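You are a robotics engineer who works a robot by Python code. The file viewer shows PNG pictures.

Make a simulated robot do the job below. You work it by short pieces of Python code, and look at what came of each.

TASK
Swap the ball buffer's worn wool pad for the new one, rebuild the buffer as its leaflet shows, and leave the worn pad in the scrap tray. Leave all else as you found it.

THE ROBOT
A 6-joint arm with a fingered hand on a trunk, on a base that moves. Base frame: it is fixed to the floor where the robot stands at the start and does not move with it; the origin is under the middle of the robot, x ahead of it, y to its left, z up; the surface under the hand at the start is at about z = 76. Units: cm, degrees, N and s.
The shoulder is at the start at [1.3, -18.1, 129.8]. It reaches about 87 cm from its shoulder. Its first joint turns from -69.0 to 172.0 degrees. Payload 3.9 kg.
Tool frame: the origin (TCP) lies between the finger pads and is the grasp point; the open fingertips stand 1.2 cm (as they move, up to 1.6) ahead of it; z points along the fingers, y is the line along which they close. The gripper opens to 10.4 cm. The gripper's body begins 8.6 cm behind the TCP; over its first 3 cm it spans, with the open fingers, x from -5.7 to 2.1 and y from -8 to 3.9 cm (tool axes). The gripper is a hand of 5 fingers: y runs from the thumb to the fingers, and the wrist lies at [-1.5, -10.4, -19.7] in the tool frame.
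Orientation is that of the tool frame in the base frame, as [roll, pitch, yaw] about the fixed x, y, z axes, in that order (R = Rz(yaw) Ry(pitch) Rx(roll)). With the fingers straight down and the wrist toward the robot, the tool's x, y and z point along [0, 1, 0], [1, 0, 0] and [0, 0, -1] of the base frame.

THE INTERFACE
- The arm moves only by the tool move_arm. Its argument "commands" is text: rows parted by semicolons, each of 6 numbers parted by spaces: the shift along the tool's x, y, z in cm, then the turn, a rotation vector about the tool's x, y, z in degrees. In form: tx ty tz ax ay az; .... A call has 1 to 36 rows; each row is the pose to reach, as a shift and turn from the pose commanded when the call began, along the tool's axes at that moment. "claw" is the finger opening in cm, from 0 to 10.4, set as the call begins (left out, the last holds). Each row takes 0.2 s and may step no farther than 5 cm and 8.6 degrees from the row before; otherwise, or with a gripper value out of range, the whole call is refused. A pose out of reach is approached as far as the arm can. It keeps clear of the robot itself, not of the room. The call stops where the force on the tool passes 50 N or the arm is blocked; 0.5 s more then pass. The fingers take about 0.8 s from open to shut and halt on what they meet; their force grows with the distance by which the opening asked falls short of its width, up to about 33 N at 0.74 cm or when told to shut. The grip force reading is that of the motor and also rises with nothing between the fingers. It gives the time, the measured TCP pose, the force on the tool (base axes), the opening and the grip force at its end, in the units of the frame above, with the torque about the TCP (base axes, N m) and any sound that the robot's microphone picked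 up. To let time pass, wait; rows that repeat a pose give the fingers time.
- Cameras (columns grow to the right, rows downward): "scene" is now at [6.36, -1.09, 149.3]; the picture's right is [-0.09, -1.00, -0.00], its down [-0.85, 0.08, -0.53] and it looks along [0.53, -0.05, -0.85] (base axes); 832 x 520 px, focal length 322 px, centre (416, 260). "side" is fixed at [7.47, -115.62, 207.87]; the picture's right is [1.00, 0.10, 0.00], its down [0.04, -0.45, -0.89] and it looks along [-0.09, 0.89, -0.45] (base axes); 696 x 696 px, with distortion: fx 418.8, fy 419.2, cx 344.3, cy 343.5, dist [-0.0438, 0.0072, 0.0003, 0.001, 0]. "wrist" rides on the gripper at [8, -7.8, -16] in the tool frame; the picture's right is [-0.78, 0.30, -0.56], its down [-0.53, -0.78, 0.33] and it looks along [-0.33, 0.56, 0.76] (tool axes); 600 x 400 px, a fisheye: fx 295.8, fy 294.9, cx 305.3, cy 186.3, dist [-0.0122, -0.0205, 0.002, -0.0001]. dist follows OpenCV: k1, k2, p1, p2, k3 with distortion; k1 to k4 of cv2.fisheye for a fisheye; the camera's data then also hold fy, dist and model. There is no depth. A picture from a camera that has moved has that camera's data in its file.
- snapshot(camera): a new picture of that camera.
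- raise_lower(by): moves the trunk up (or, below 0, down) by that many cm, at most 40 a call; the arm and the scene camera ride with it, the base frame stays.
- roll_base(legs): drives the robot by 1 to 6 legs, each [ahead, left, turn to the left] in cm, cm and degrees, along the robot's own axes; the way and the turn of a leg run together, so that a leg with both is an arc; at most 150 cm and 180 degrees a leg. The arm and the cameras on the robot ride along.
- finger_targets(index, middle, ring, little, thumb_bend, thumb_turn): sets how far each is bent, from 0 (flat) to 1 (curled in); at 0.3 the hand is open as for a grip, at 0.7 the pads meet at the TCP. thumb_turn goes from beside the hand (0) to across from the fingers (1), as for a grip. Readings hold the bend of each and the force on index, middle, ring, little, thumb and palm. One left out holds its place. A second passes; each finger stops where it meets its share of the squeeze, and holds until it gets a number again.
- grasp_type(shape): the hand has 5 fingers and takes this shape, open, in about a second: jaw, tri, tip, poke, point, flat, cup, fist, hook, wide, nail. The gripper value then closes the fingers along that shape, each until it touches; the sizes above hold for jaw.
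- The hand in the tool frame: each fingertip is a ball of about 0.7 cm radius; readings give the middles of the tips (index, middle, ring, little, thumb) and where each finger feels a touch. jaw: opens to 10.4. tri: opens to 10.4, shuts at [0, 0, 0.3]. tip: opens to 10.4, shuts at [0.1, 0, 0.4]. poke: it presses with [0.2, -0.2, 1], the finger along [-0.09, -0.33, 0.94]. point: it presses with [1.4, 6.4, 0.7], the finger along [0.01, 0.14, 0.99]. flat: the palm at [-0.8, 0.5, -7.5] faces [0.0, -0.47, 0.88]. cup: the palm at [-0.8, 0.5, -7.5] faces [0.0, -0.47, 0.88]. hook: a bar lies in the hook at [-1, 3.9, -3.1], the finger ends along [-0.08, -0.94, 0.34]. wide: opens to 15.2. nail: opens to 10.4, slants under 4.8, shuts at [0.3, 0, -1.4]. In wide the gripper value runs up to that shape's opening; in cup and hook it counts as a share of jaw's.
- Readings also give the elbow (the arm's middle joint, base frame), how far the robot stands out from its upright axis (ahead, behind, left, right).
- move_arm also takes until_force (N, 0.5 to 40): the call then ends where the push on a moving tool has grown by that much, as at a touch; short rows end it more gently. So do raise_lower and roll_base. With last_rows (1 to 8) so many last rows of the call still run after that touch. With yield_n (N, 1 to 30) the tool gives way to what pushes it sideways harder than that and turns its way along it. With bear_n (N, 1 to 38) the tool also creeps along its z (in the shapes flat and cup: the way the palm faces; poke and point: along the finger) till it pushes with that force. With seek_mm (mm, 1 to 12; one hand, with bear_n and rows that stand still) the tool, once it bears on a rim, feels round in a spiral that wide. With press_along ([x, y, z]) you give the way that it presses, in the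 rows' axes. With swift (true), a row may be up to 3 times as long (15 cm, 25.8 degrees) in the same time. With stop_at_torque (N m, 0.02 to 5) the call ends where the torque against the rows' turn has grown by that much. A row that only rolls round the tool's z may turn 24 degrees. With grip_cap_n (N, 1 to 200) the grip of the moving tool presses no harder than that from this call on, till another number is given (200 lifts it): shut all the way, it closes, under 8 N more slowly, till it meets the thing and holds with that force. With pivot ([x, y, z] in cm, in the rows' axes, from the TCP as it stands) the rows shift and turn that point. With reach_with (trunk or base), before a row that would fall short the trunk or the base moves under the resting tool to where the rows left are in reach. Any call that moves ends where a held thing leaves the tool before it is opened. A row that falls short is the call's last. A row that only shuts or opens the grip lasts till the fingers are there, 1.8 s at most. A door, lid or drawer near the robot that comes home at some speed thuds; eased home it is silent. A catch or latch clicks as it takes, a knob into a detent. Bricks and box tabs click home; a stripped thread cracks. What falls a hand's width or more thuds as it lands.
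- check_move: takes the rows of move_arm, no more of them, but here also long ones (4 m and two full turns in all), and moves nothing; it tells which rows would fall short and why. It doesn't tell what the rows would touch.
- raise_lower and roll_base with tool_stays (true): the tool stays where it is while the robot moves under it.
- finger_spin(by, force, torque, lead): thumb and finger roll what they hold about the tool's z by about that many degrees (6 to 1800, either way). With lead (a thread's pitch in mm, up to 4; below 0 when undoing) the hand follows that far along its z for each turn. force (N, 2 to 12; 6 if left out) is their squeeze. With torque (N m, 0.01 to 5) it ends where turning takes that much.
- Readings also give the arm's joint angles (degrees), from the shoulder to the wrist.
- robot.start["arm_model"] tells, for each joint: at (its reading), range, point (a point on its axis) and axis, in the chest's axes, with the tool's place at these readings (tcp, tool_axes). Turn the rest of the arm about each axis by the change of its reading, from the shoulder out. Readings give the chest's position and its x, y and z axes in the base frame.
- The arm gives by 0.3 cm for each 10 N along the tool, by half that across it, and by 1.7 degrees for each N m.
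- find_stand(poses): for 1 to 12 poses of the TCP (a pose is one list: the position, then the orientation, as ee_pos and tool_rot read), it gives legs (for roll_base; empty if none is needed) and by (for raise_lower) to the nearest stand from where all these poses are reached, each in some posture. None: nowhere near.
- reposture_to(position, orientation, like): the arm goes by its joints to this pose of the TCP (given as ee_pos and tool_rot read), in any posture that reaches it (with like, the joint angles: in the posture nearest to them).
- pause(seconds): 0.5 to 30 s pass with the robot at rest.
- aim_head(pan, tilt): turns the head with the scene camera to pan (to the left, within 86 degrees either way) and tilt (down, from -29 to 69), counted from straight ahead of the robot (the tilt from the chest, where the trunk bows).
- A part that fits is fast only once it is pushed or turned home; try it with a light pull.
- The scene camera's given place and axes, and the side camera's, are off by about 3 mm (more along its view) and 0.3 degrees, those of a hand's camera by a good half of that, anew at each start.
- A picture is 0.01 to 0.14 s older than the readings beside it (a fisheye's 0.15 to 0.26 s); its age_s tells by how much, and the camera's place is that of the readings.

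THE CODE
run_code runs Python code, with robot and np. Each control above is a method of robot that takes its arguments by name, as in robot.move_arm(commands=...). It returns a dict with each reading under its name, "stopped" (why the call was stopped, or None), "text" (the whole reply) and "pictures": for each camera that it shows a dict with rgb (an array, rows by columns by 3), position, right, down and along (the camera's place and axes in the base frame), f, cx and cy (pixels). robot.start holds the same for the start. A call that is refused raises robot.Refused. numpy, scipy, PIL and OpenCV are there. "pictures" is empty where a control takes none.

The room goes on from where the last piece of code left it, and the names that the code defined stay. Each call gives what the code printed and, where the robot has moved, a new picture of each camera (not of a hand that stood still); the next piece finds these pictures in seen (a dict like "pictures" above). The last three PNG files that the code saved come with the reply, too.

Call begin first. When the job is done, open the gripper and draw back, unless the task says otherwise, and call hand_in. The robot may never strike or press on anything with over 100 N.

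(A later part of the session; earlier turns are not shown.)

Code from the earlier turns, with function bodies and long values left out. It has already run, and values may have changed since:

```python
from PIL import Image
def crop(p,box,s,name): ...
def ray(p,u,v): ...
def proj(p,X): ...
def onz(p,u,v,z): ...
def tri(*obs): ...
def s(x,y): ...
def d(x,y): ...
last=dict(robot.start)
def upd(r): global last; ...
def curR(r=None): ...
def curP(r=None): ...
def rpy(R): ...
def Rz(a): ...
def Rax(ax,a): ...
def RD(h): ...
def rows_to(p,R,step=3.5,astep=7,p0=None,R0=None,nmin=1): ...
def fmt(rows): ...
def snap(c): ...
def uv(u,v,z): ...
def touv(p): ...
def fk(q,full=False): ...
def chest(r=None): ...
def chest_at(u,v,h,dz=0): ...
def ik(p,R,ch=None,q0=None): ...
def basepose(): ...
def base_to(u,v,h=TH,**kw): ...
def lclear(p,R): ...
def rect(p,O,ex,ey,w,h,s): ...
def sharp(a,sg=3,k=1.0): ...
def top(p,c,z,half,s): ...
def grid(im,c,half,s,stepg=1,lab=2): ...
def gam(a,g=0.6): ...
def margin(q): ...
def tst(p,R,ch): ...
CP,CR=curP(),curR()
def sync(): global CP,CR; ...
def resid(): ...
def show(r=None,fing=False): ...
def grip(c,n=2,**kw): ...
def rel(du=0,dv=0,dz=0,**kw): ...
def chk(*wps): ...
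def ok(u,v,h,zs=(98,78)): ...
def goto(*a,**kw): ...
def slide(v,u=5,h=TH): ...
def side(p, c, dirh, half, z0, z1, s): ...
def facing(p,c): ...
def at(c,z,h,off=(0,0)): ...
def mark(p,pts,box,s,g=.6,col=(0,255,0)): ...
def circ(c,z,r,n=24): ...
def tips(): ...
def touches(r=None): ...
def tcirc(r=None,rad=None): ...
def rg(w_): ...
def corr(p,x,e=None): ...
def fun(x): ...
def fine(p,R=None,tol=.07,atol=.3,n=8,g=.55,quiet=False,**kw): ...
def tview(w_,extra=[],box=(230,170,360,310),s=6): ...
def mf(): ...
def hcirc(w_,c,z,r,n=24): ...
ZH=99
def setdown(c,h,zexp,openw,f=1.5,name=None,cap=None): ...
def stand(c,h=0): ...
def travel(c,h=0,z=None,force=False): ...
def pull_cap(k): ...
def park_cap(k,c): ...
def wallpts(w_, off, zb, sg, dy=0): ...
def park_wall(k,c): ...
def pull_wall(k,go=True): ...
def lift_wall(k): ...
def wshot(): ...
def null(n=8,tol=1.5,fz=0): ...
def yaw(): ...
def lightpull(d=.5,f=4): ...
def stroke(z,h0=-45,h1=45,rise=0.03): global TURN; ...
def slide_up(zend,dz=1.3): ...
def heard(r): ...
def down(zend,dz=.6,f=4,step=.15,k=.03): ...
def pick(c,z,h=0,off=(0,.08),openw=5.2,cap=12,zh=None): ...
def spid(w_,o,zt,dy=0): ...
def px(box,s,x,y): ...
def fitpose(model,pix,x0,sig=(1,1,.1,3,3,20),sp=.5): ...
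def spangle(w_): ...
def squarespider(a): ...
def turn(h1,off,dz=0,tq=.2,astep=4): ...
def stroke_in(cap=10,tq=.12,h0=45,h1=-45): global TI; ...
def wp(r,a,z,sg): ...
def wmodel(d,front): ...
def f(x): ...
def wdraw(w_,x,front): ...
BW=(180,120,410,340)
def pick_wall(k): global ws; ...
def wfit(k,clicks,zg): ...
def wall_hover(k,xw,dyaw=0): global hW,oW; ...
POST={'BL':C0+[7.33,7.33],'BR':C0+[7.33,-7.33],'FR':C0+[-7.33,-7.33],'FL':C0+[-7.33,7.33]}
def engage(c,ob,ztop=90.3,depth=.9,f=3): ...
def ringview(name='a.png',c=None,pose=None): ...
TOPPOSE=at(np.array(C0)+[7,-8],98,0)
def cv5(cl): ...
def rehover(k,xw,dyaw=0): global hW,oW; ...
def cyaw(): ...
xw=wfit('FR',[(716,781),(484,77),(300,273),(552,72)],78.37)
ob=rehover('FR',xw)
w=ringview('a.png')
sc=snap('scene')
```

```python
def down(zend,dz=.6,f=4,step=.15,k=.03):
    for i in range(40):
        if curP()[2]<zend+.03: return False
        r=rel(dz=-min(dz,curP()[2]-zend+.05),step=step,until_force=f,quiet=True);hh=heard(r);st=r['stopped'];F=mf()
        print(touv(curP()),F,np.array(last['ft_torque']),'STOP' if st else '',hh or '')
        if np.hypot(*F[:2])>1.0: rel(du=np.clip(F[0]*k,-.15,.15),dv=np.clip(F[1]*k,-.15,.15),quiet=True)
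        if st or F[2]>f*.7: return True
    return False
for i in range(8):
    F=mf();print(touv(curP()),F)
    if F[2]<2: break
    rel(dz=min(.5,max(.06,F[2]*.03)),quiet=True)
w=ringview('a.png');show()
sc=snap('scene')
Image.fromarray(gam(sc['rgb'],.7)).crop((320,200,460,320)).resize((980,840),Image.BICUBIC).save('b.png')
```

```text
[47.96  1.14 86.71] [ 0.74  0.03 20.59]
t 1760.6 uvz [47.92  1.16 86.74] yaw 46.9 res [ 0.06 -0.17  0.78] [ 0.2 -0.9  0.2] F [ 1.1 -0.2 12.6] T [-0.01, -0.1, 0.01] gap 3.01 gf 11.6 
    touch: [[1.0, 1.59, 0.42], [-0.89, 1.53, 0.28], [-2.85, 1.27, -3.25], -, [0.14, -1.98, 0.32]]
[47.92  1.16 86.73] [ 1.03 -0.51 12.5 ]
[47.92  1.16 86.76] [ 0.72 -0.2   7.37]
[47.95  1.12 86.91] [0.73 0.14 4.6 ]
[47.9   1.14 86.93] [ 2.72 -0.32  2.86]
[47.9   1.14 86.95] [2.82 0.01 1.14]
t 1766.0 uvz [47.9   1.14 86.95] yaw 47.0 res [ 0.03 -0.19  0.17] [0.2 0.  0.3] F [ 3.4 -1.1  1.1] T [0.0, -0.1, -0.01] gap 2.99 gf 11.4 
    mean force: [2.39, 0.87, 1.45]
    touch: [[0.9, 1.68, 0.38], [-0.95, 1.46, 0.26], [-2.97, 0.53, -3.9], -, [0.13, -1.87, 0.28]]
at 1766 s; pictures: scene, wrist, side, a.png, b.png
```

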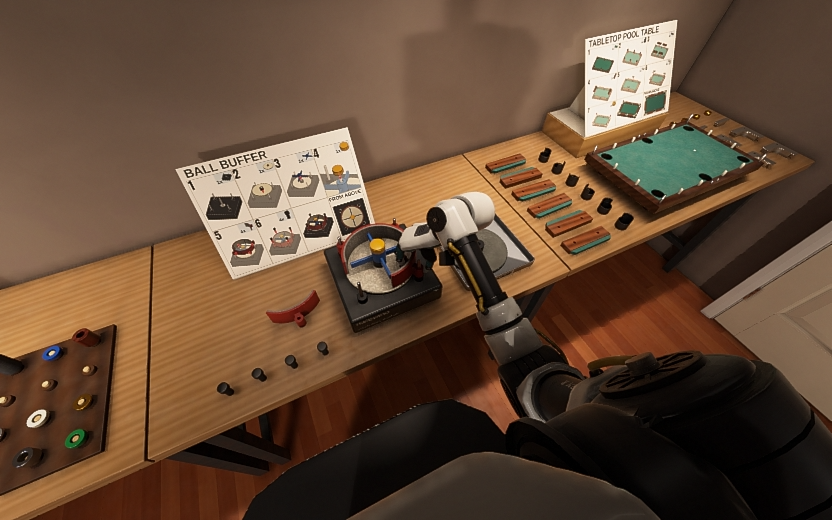

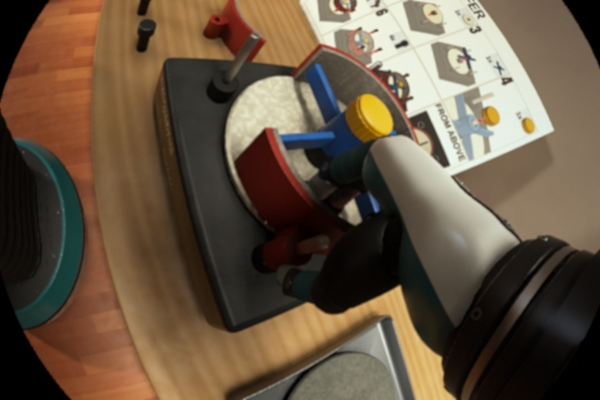

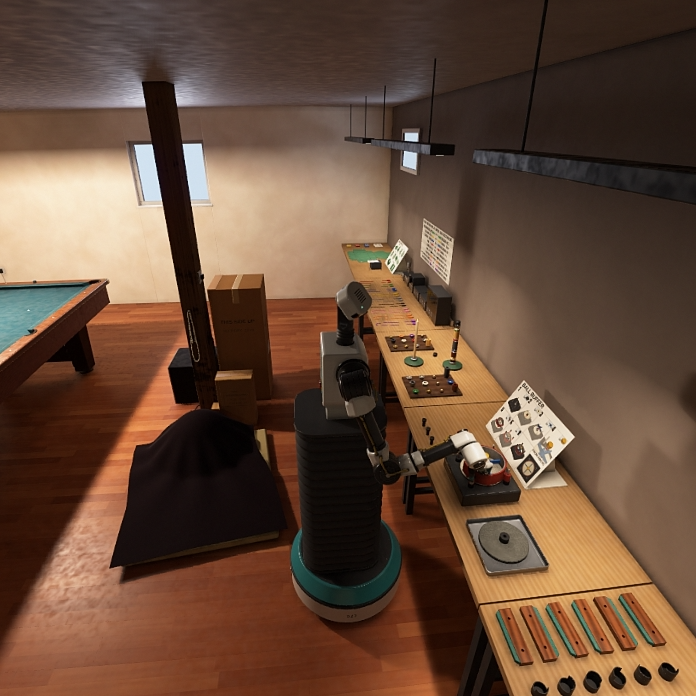

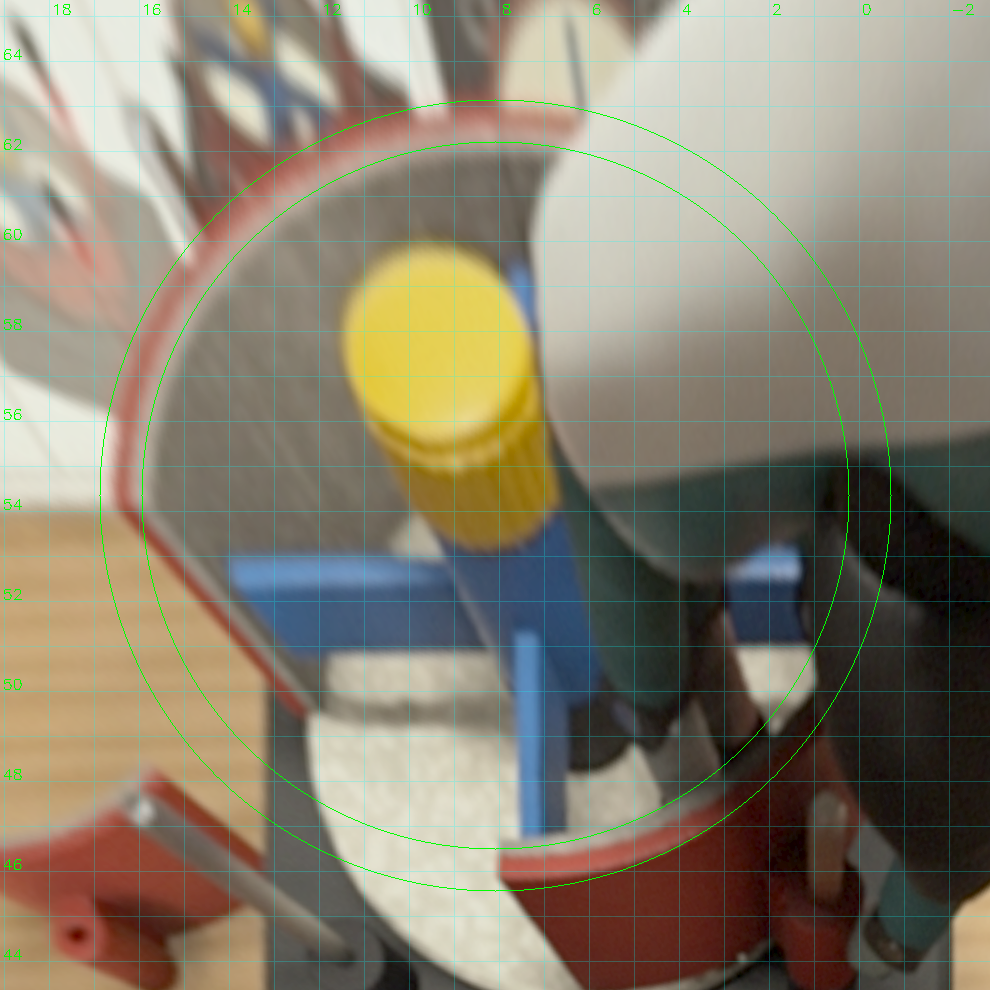

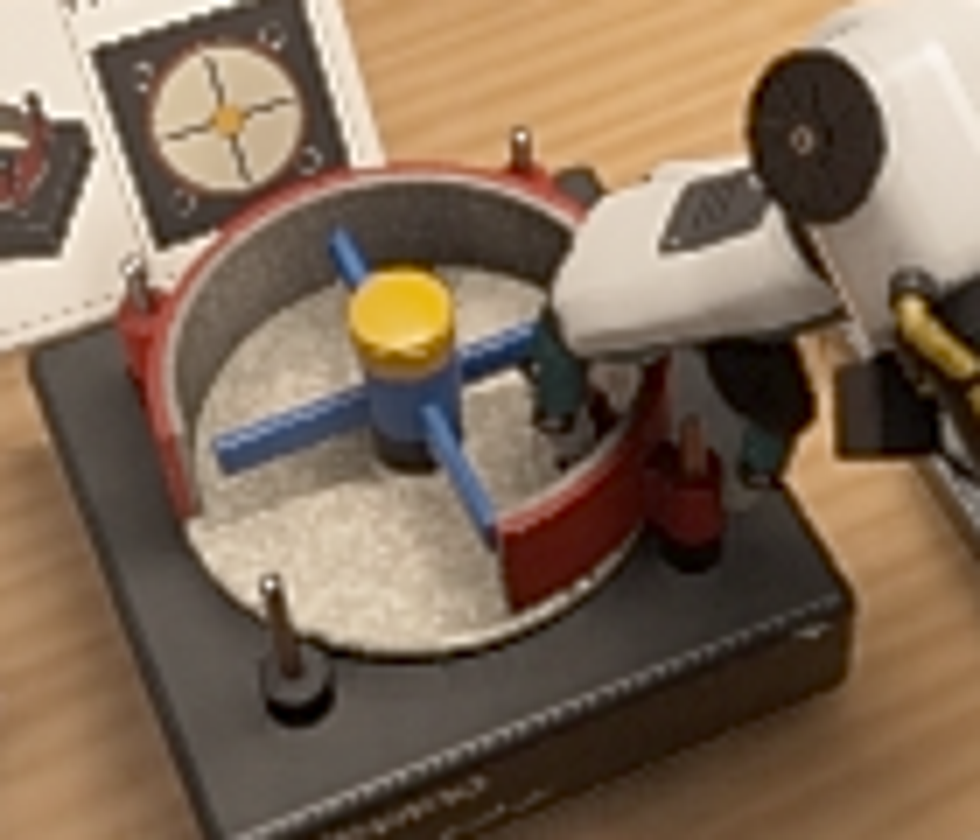

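```python
rel(du=.06,dz=.05,quiet=True)
r=turn(cyaw()+1.5,oW,astep=1);show();print(mf())
w=ringview('a.png')
```

```text
t 1767.1 uvz [47.93  1.13 86.85] yaw 48.0 res [ 0.02 -0.22  0.01] [-0.   0.1 -0.2] F [ 0.6 -0.4  2.9] T [-0.01, -0.01, 0.02] gap 2.79 gf 12.0 
    touch: [[0.9, 1.59, 0.4], [-0.85, 1.44, 0.37], -, -, [0.14, -1.95, 0.27]]
[ 0.68 -0.82  2.24]
at 1768 s; pictures: scene, wrist, side, a.png
```

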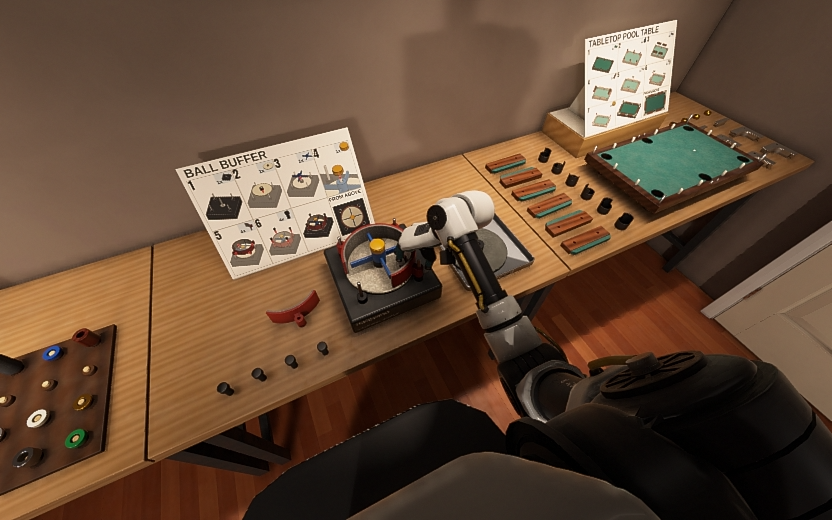

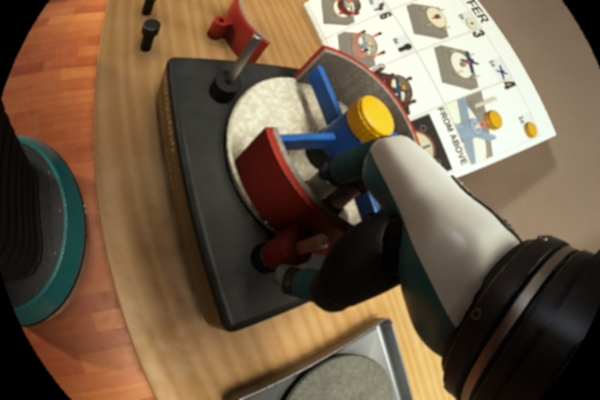

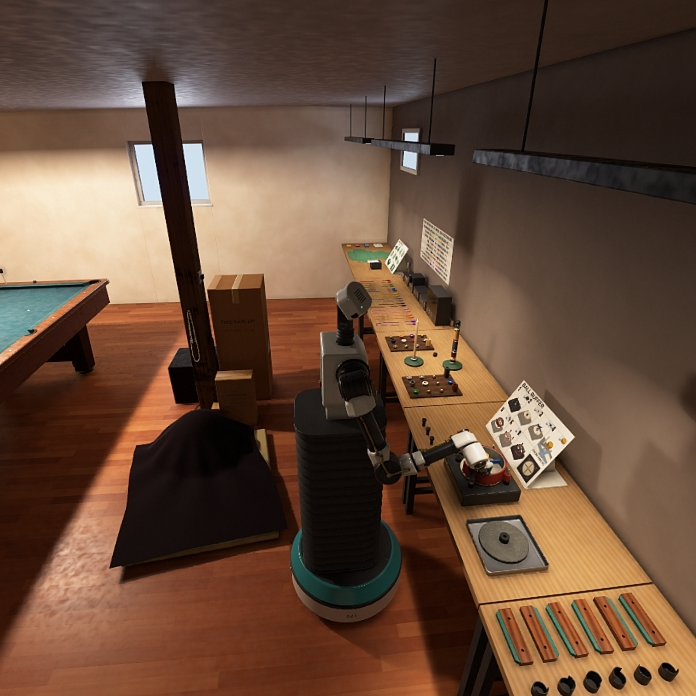

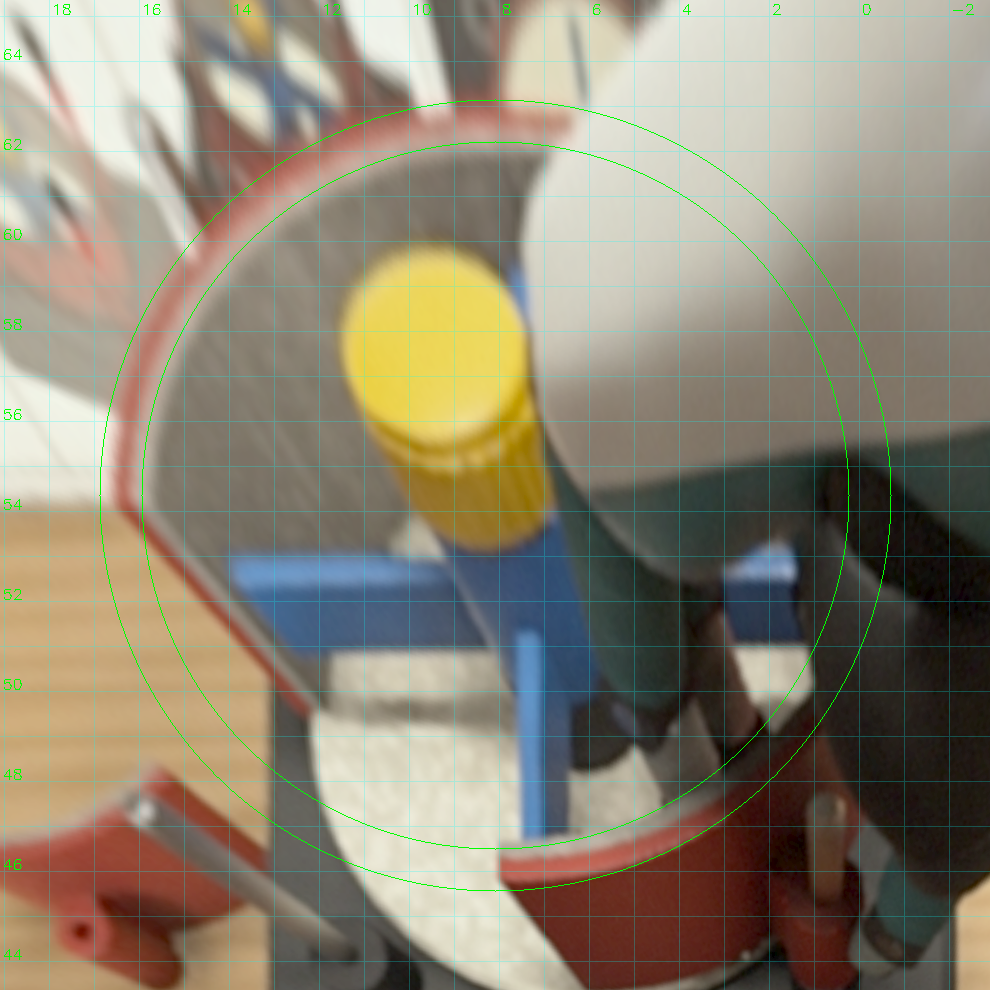

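```python
rel(dz=.05,quiet=True)
r=turn(cyaw()+1.5,oW,astep=1);show();print(mf())
w=ringview('a.png')
grip(3.8,n=5);grip(5.6,n=4)
r=goto(CP+[0,0,94-CP[2]],step=.6,until_force=4,quiet=True);show()
rel(dz=ZH-CP[2],quiet=True)
travel(POST['BR'],0)
w=ringview('b.png',pose=TOPPOSE)
```

```text
t 1769.4 uvz [48.02  1.17 86.95] yaw 49.9 res [ 0.13 -0.2   0.06] [0.  0.2 0.2] F [ 0.1 -0.2 -0.9] T [0.0, 0.02, 0.0] gap 2.81 gf 12.1 
    touch: [[0.95, 1.52, 0.41], [-0.93, 1.48, 0.28], -, -, [0.22, -1.95, 0.27]]
[ 0.01 -0.24 -0.52]
t 1772.6 uvz [48.01  1.16 86.97] yaw 49.9 res [ 0.11 -0.21  0.08] [0.  0.2 0.2] F [-0.1  0.2  0.8] T [0.0, -0.01, 0.01] gap 3.72 gf 0.1 
    mean force: [-0.1, 0.03, 0.19]
    finger forces: [0.1, 0.0, 0.0, 0.0, 0.1, 0.0]
    fingertips: [[0.9, 2.57, 0.37], [-0.91, 2.55, 0.37], [-2.46, -0.73, -5.49], [-3.6, -0.85, -6.12], [0.0, -2.72, 0.33]]
t 1774.2 uvz [48.01  1.17 86.97] yaw 49.9 res [ 0.12 -0.2   0.08] [0.  0.2 0.2] F [ 0.4 -0.3  0.1] T [-0.01, 0.02, 0.05] gap 5.28 gf 0.0 
    mean force: [0.07, 0.16, 0.03]
    finger forces: [0.0, 0.1, 0.0, 0.1, 0.1, 0.0]
    fingertips: [[0.87, 3.38, 0.45], [-0.91, 3.53, 0.43], [-2.46, -0.73, -5.49], [-3.66, -0.79, -6.25], [0.06, -3.59, 0.29]]
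t 1777.5 uvz [47.78  1.11 94.1 ] yaw 49.9 res [-0.12 -0.26  0.1 ] [0.  0.1 0.2] F [-0.6  0.  -0.3] T [0.0, -0.03, 0.0] gap 5.3 gf 0.2 
base (array([ 5.79, 34.55]), 10.7) None
at 1784 s; pictures: scene, wrist, side, a.png, b.png
```

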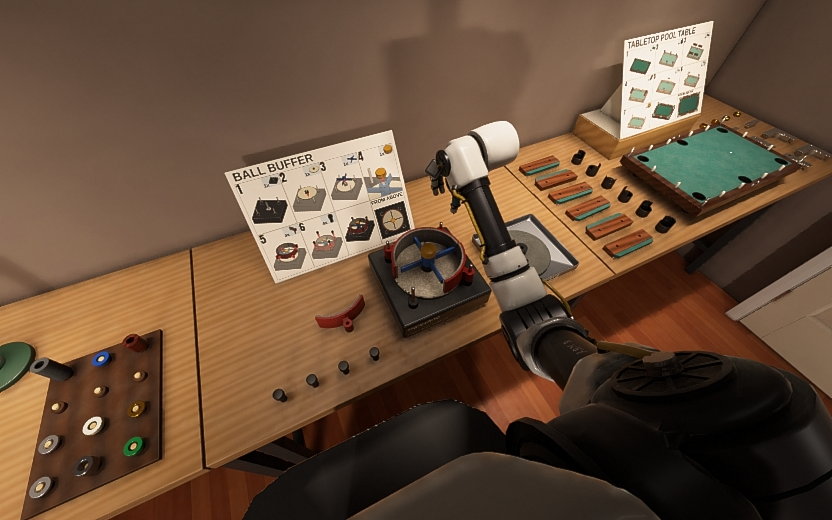

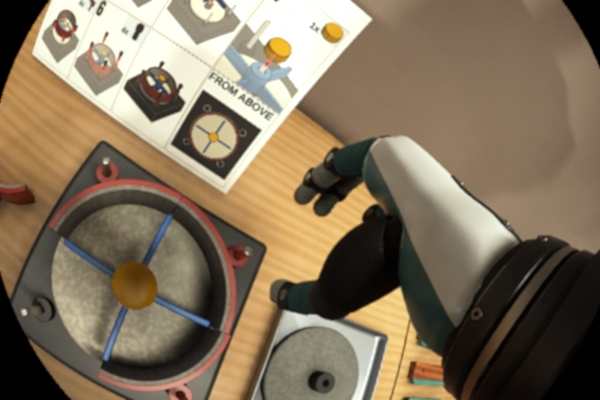

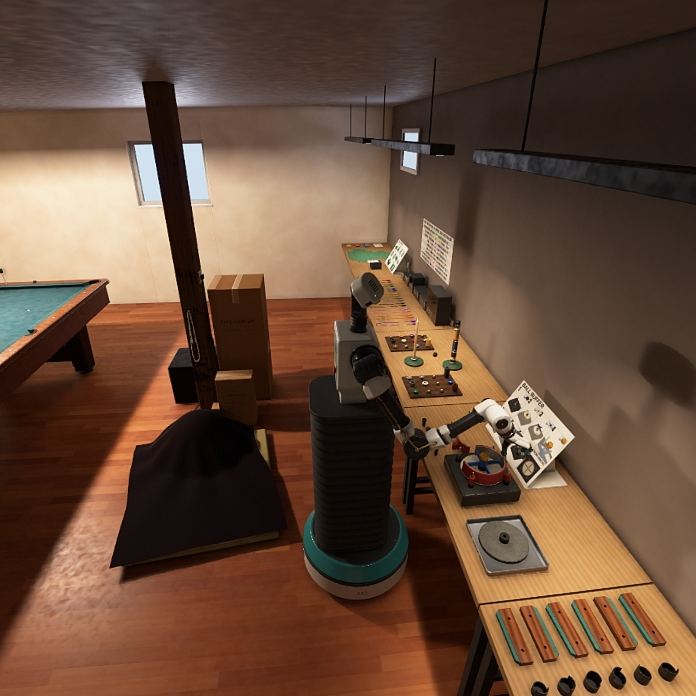

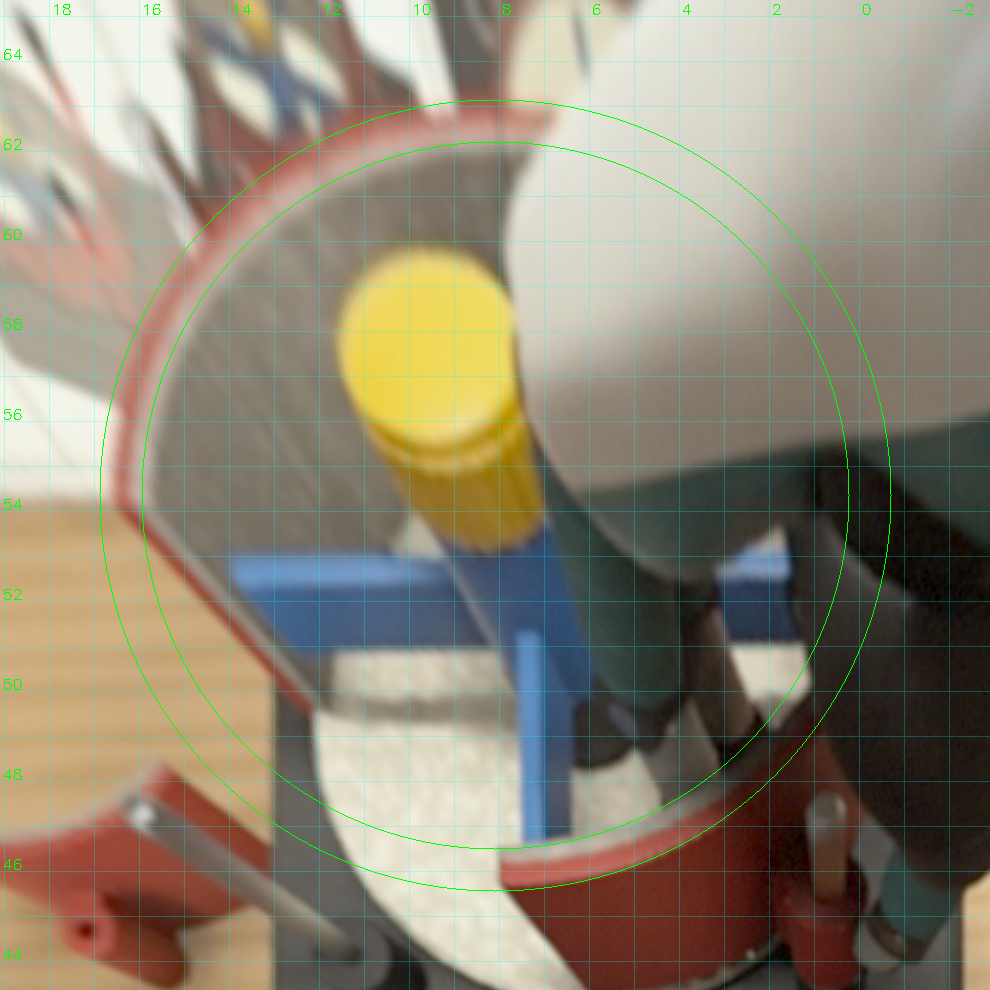

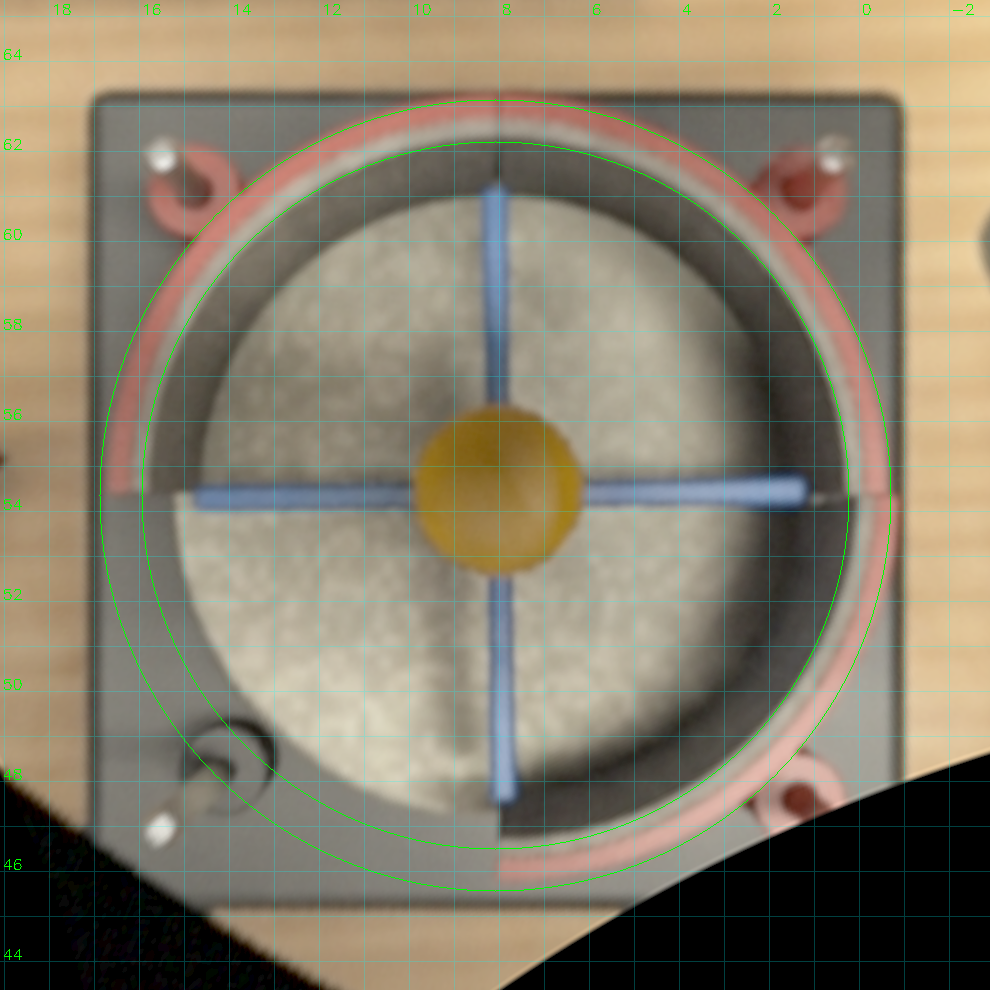

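```python
rel(dz=ZH-CP[2],quiet=True)
pick_wall('FL')
```

```text
base (array([ 2.24, 64.07]), 10.2) None
fine 3 err [-0.04  0.03 -0.12] [-0.28  0.23 -0.19] at [52.26 31.09 82.78]
fine 5 err [-0.06  0.04  0.06] [ 0.32  0.31 -0.09] at [52.25 31.1  78.46]
t 1801.8 uvz [52.24 31.09 78.45] yaw 5.9 res [-0.13 -0.12  0.01] [ 0.1  0.  -0.1] F [-0.1 -0.6 -0.2] T [-0.01, 0.02, 0.01] gap 3.01 gf 8.3 
    mean force: [-0.03, 0.05, 0.1]
    finger forces: [4.6, 4.0, 0.1, 0.0, 7.8, 0.0]
    fingertips: [[0.86, 2.17, 0.44], [-0.8, 2.15, 0.37], [-2.49, -0.61, -6.5], [-3.56, -0.75, -6.98], [0.02, -2.43, 0.28]]
    touch: [[0.83, 1.65, 0.44], [-0.91, 1.74, 0.43], -, -, [-0.22, -1.92, 0.35]]
[-0.12 -0.36  0.  ]
t 1805.1 uvz [52.29 31.17 81.54] yaw 5.9 res [-0.09 -0.04  0.1 ] [ 0.2  0.  -0.1] F [-0.3  0.3 -0.3] T [0.01, 0.02, -0.01] gap 2.97 gf 12.5 
    finger forces: [5.6, 6.0, 0.0, 0.0, 10.9, 0.0]
    fingertips: [[0.86, 2.17, 0.44], [-0.91, 2.19, 0.3], [-2.51, -0.37, -6.49], [-3.65, -0.57, -7.12], [0.02, -2.43, 0.28]]
    touch: [[0.91, 1.56, 0.41], [-1.02, 1.71, 0.36], -, -, [-0.23, -1.86, 0.27]]
[ 0.14 -0.06 -0.94]
grasp z 78.41634289814687
at 1806 s; pictures: scene, wrist, side, b.png, a.png
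```

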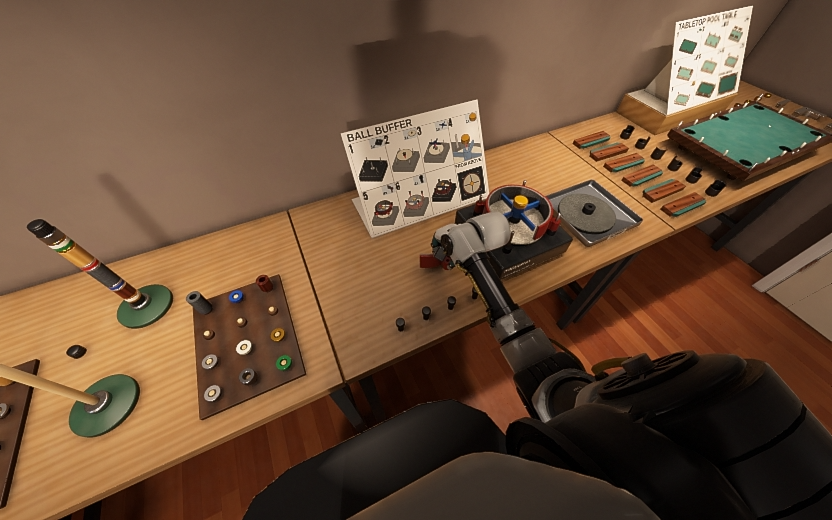

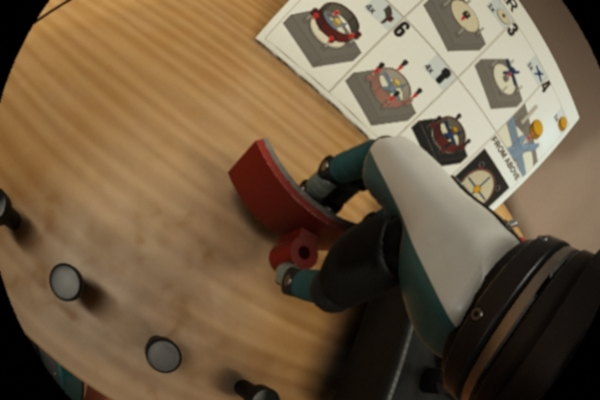

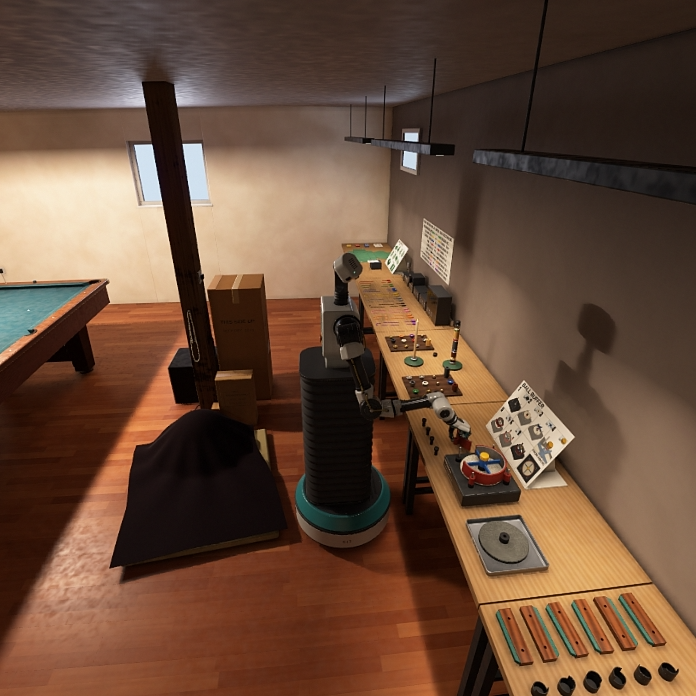

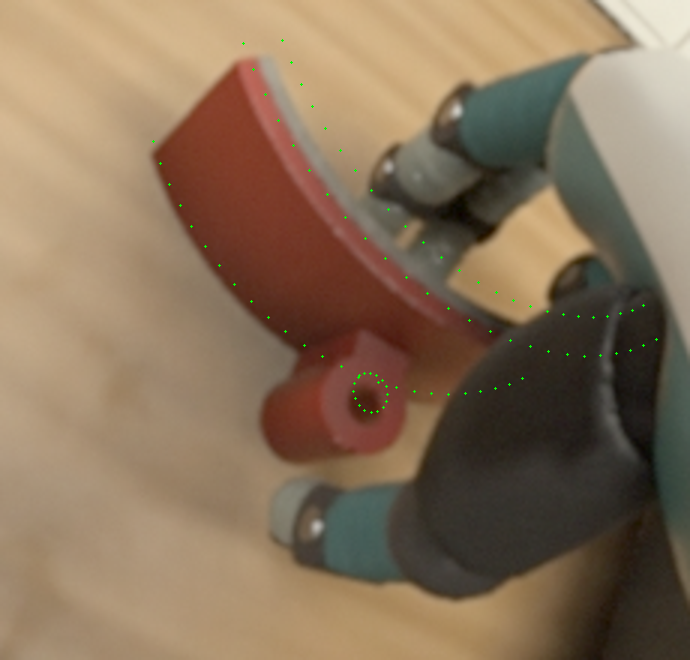

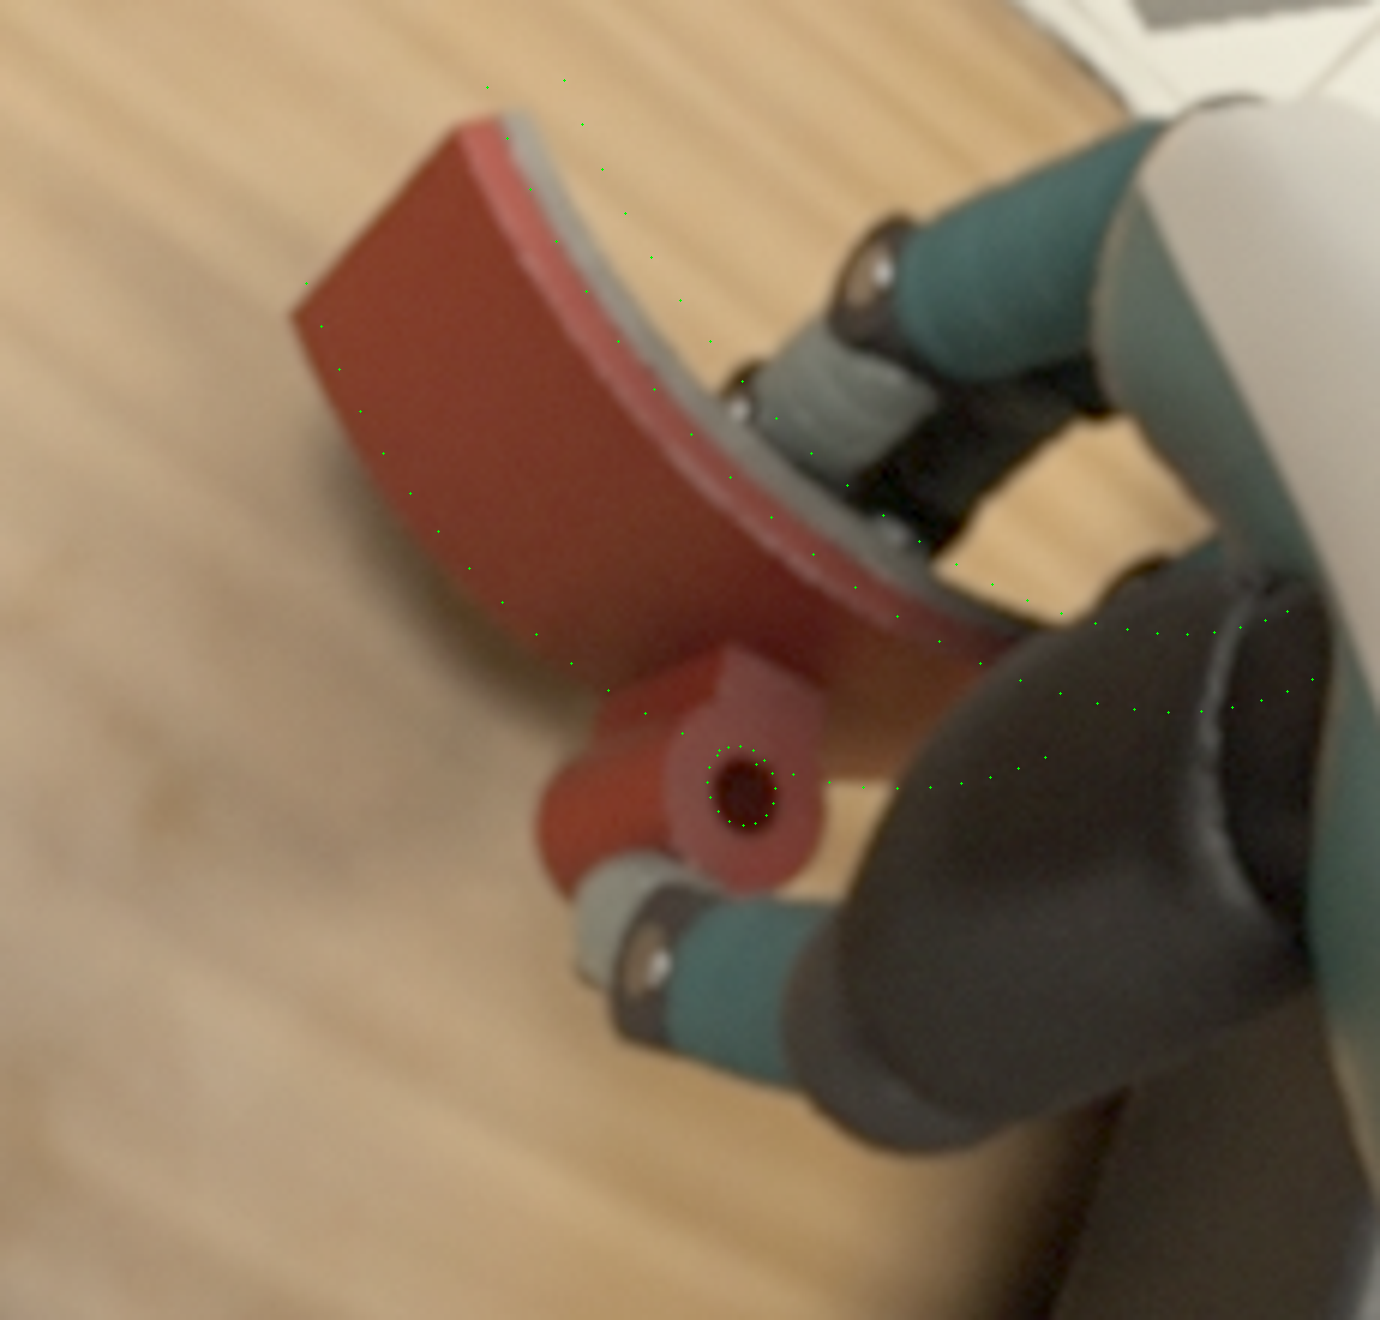

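```python
xw=wfit('FL',[(745,796),(456,127),(289,316),(526,108)],78.42)
ob=wall_hover('FL',xw)
w=wshot()
Image.fromarray(mark(w,wdraw(w,xw,True),BW,6)).save('b.png');show()
```

```text
pose [-0.17 -0.85 -0.59 -0.04 -0.98 -3.42] dims [ 8.77  7.9  -1.97  2.97 44.55] sd [0.04 0.05 0.07 0.7  0.46 0.66] res [ 0.3  0.3 -0.2 -0.6 -0.2 -0.1  0.2  0.4]
base (array([ 0.11, 58.18]), 10.0) None
fine 7 err [ 0.04  0.01 -0.03] [-0.16  0.12 -0.08] at [47.78 14.94 93.28]
lug bottom [47.06 15.4  90.89] post [47.02 15.42] zb 2.4105060572526393
t 1818.1 uvz [47.77 14.94 93.26] yaw -48.5 res [ 0.06 -0.09 -0.04] [-0.   0.1 -0.3] F [-0.3  0.3 -1.5] T [0.01, 0.0, 0.0] gap 2.95 gf 8.5 
    mean force: [-0.05, -0.1, -0.33]
    touch: [[0.89, 1.63, 0.42], [-0.98, 1.68, 0.3], -, -, [-0.22, -1.91, 0.31]]
at 1818 s; pictures: scene, wrist, side, a.png, b.png
```

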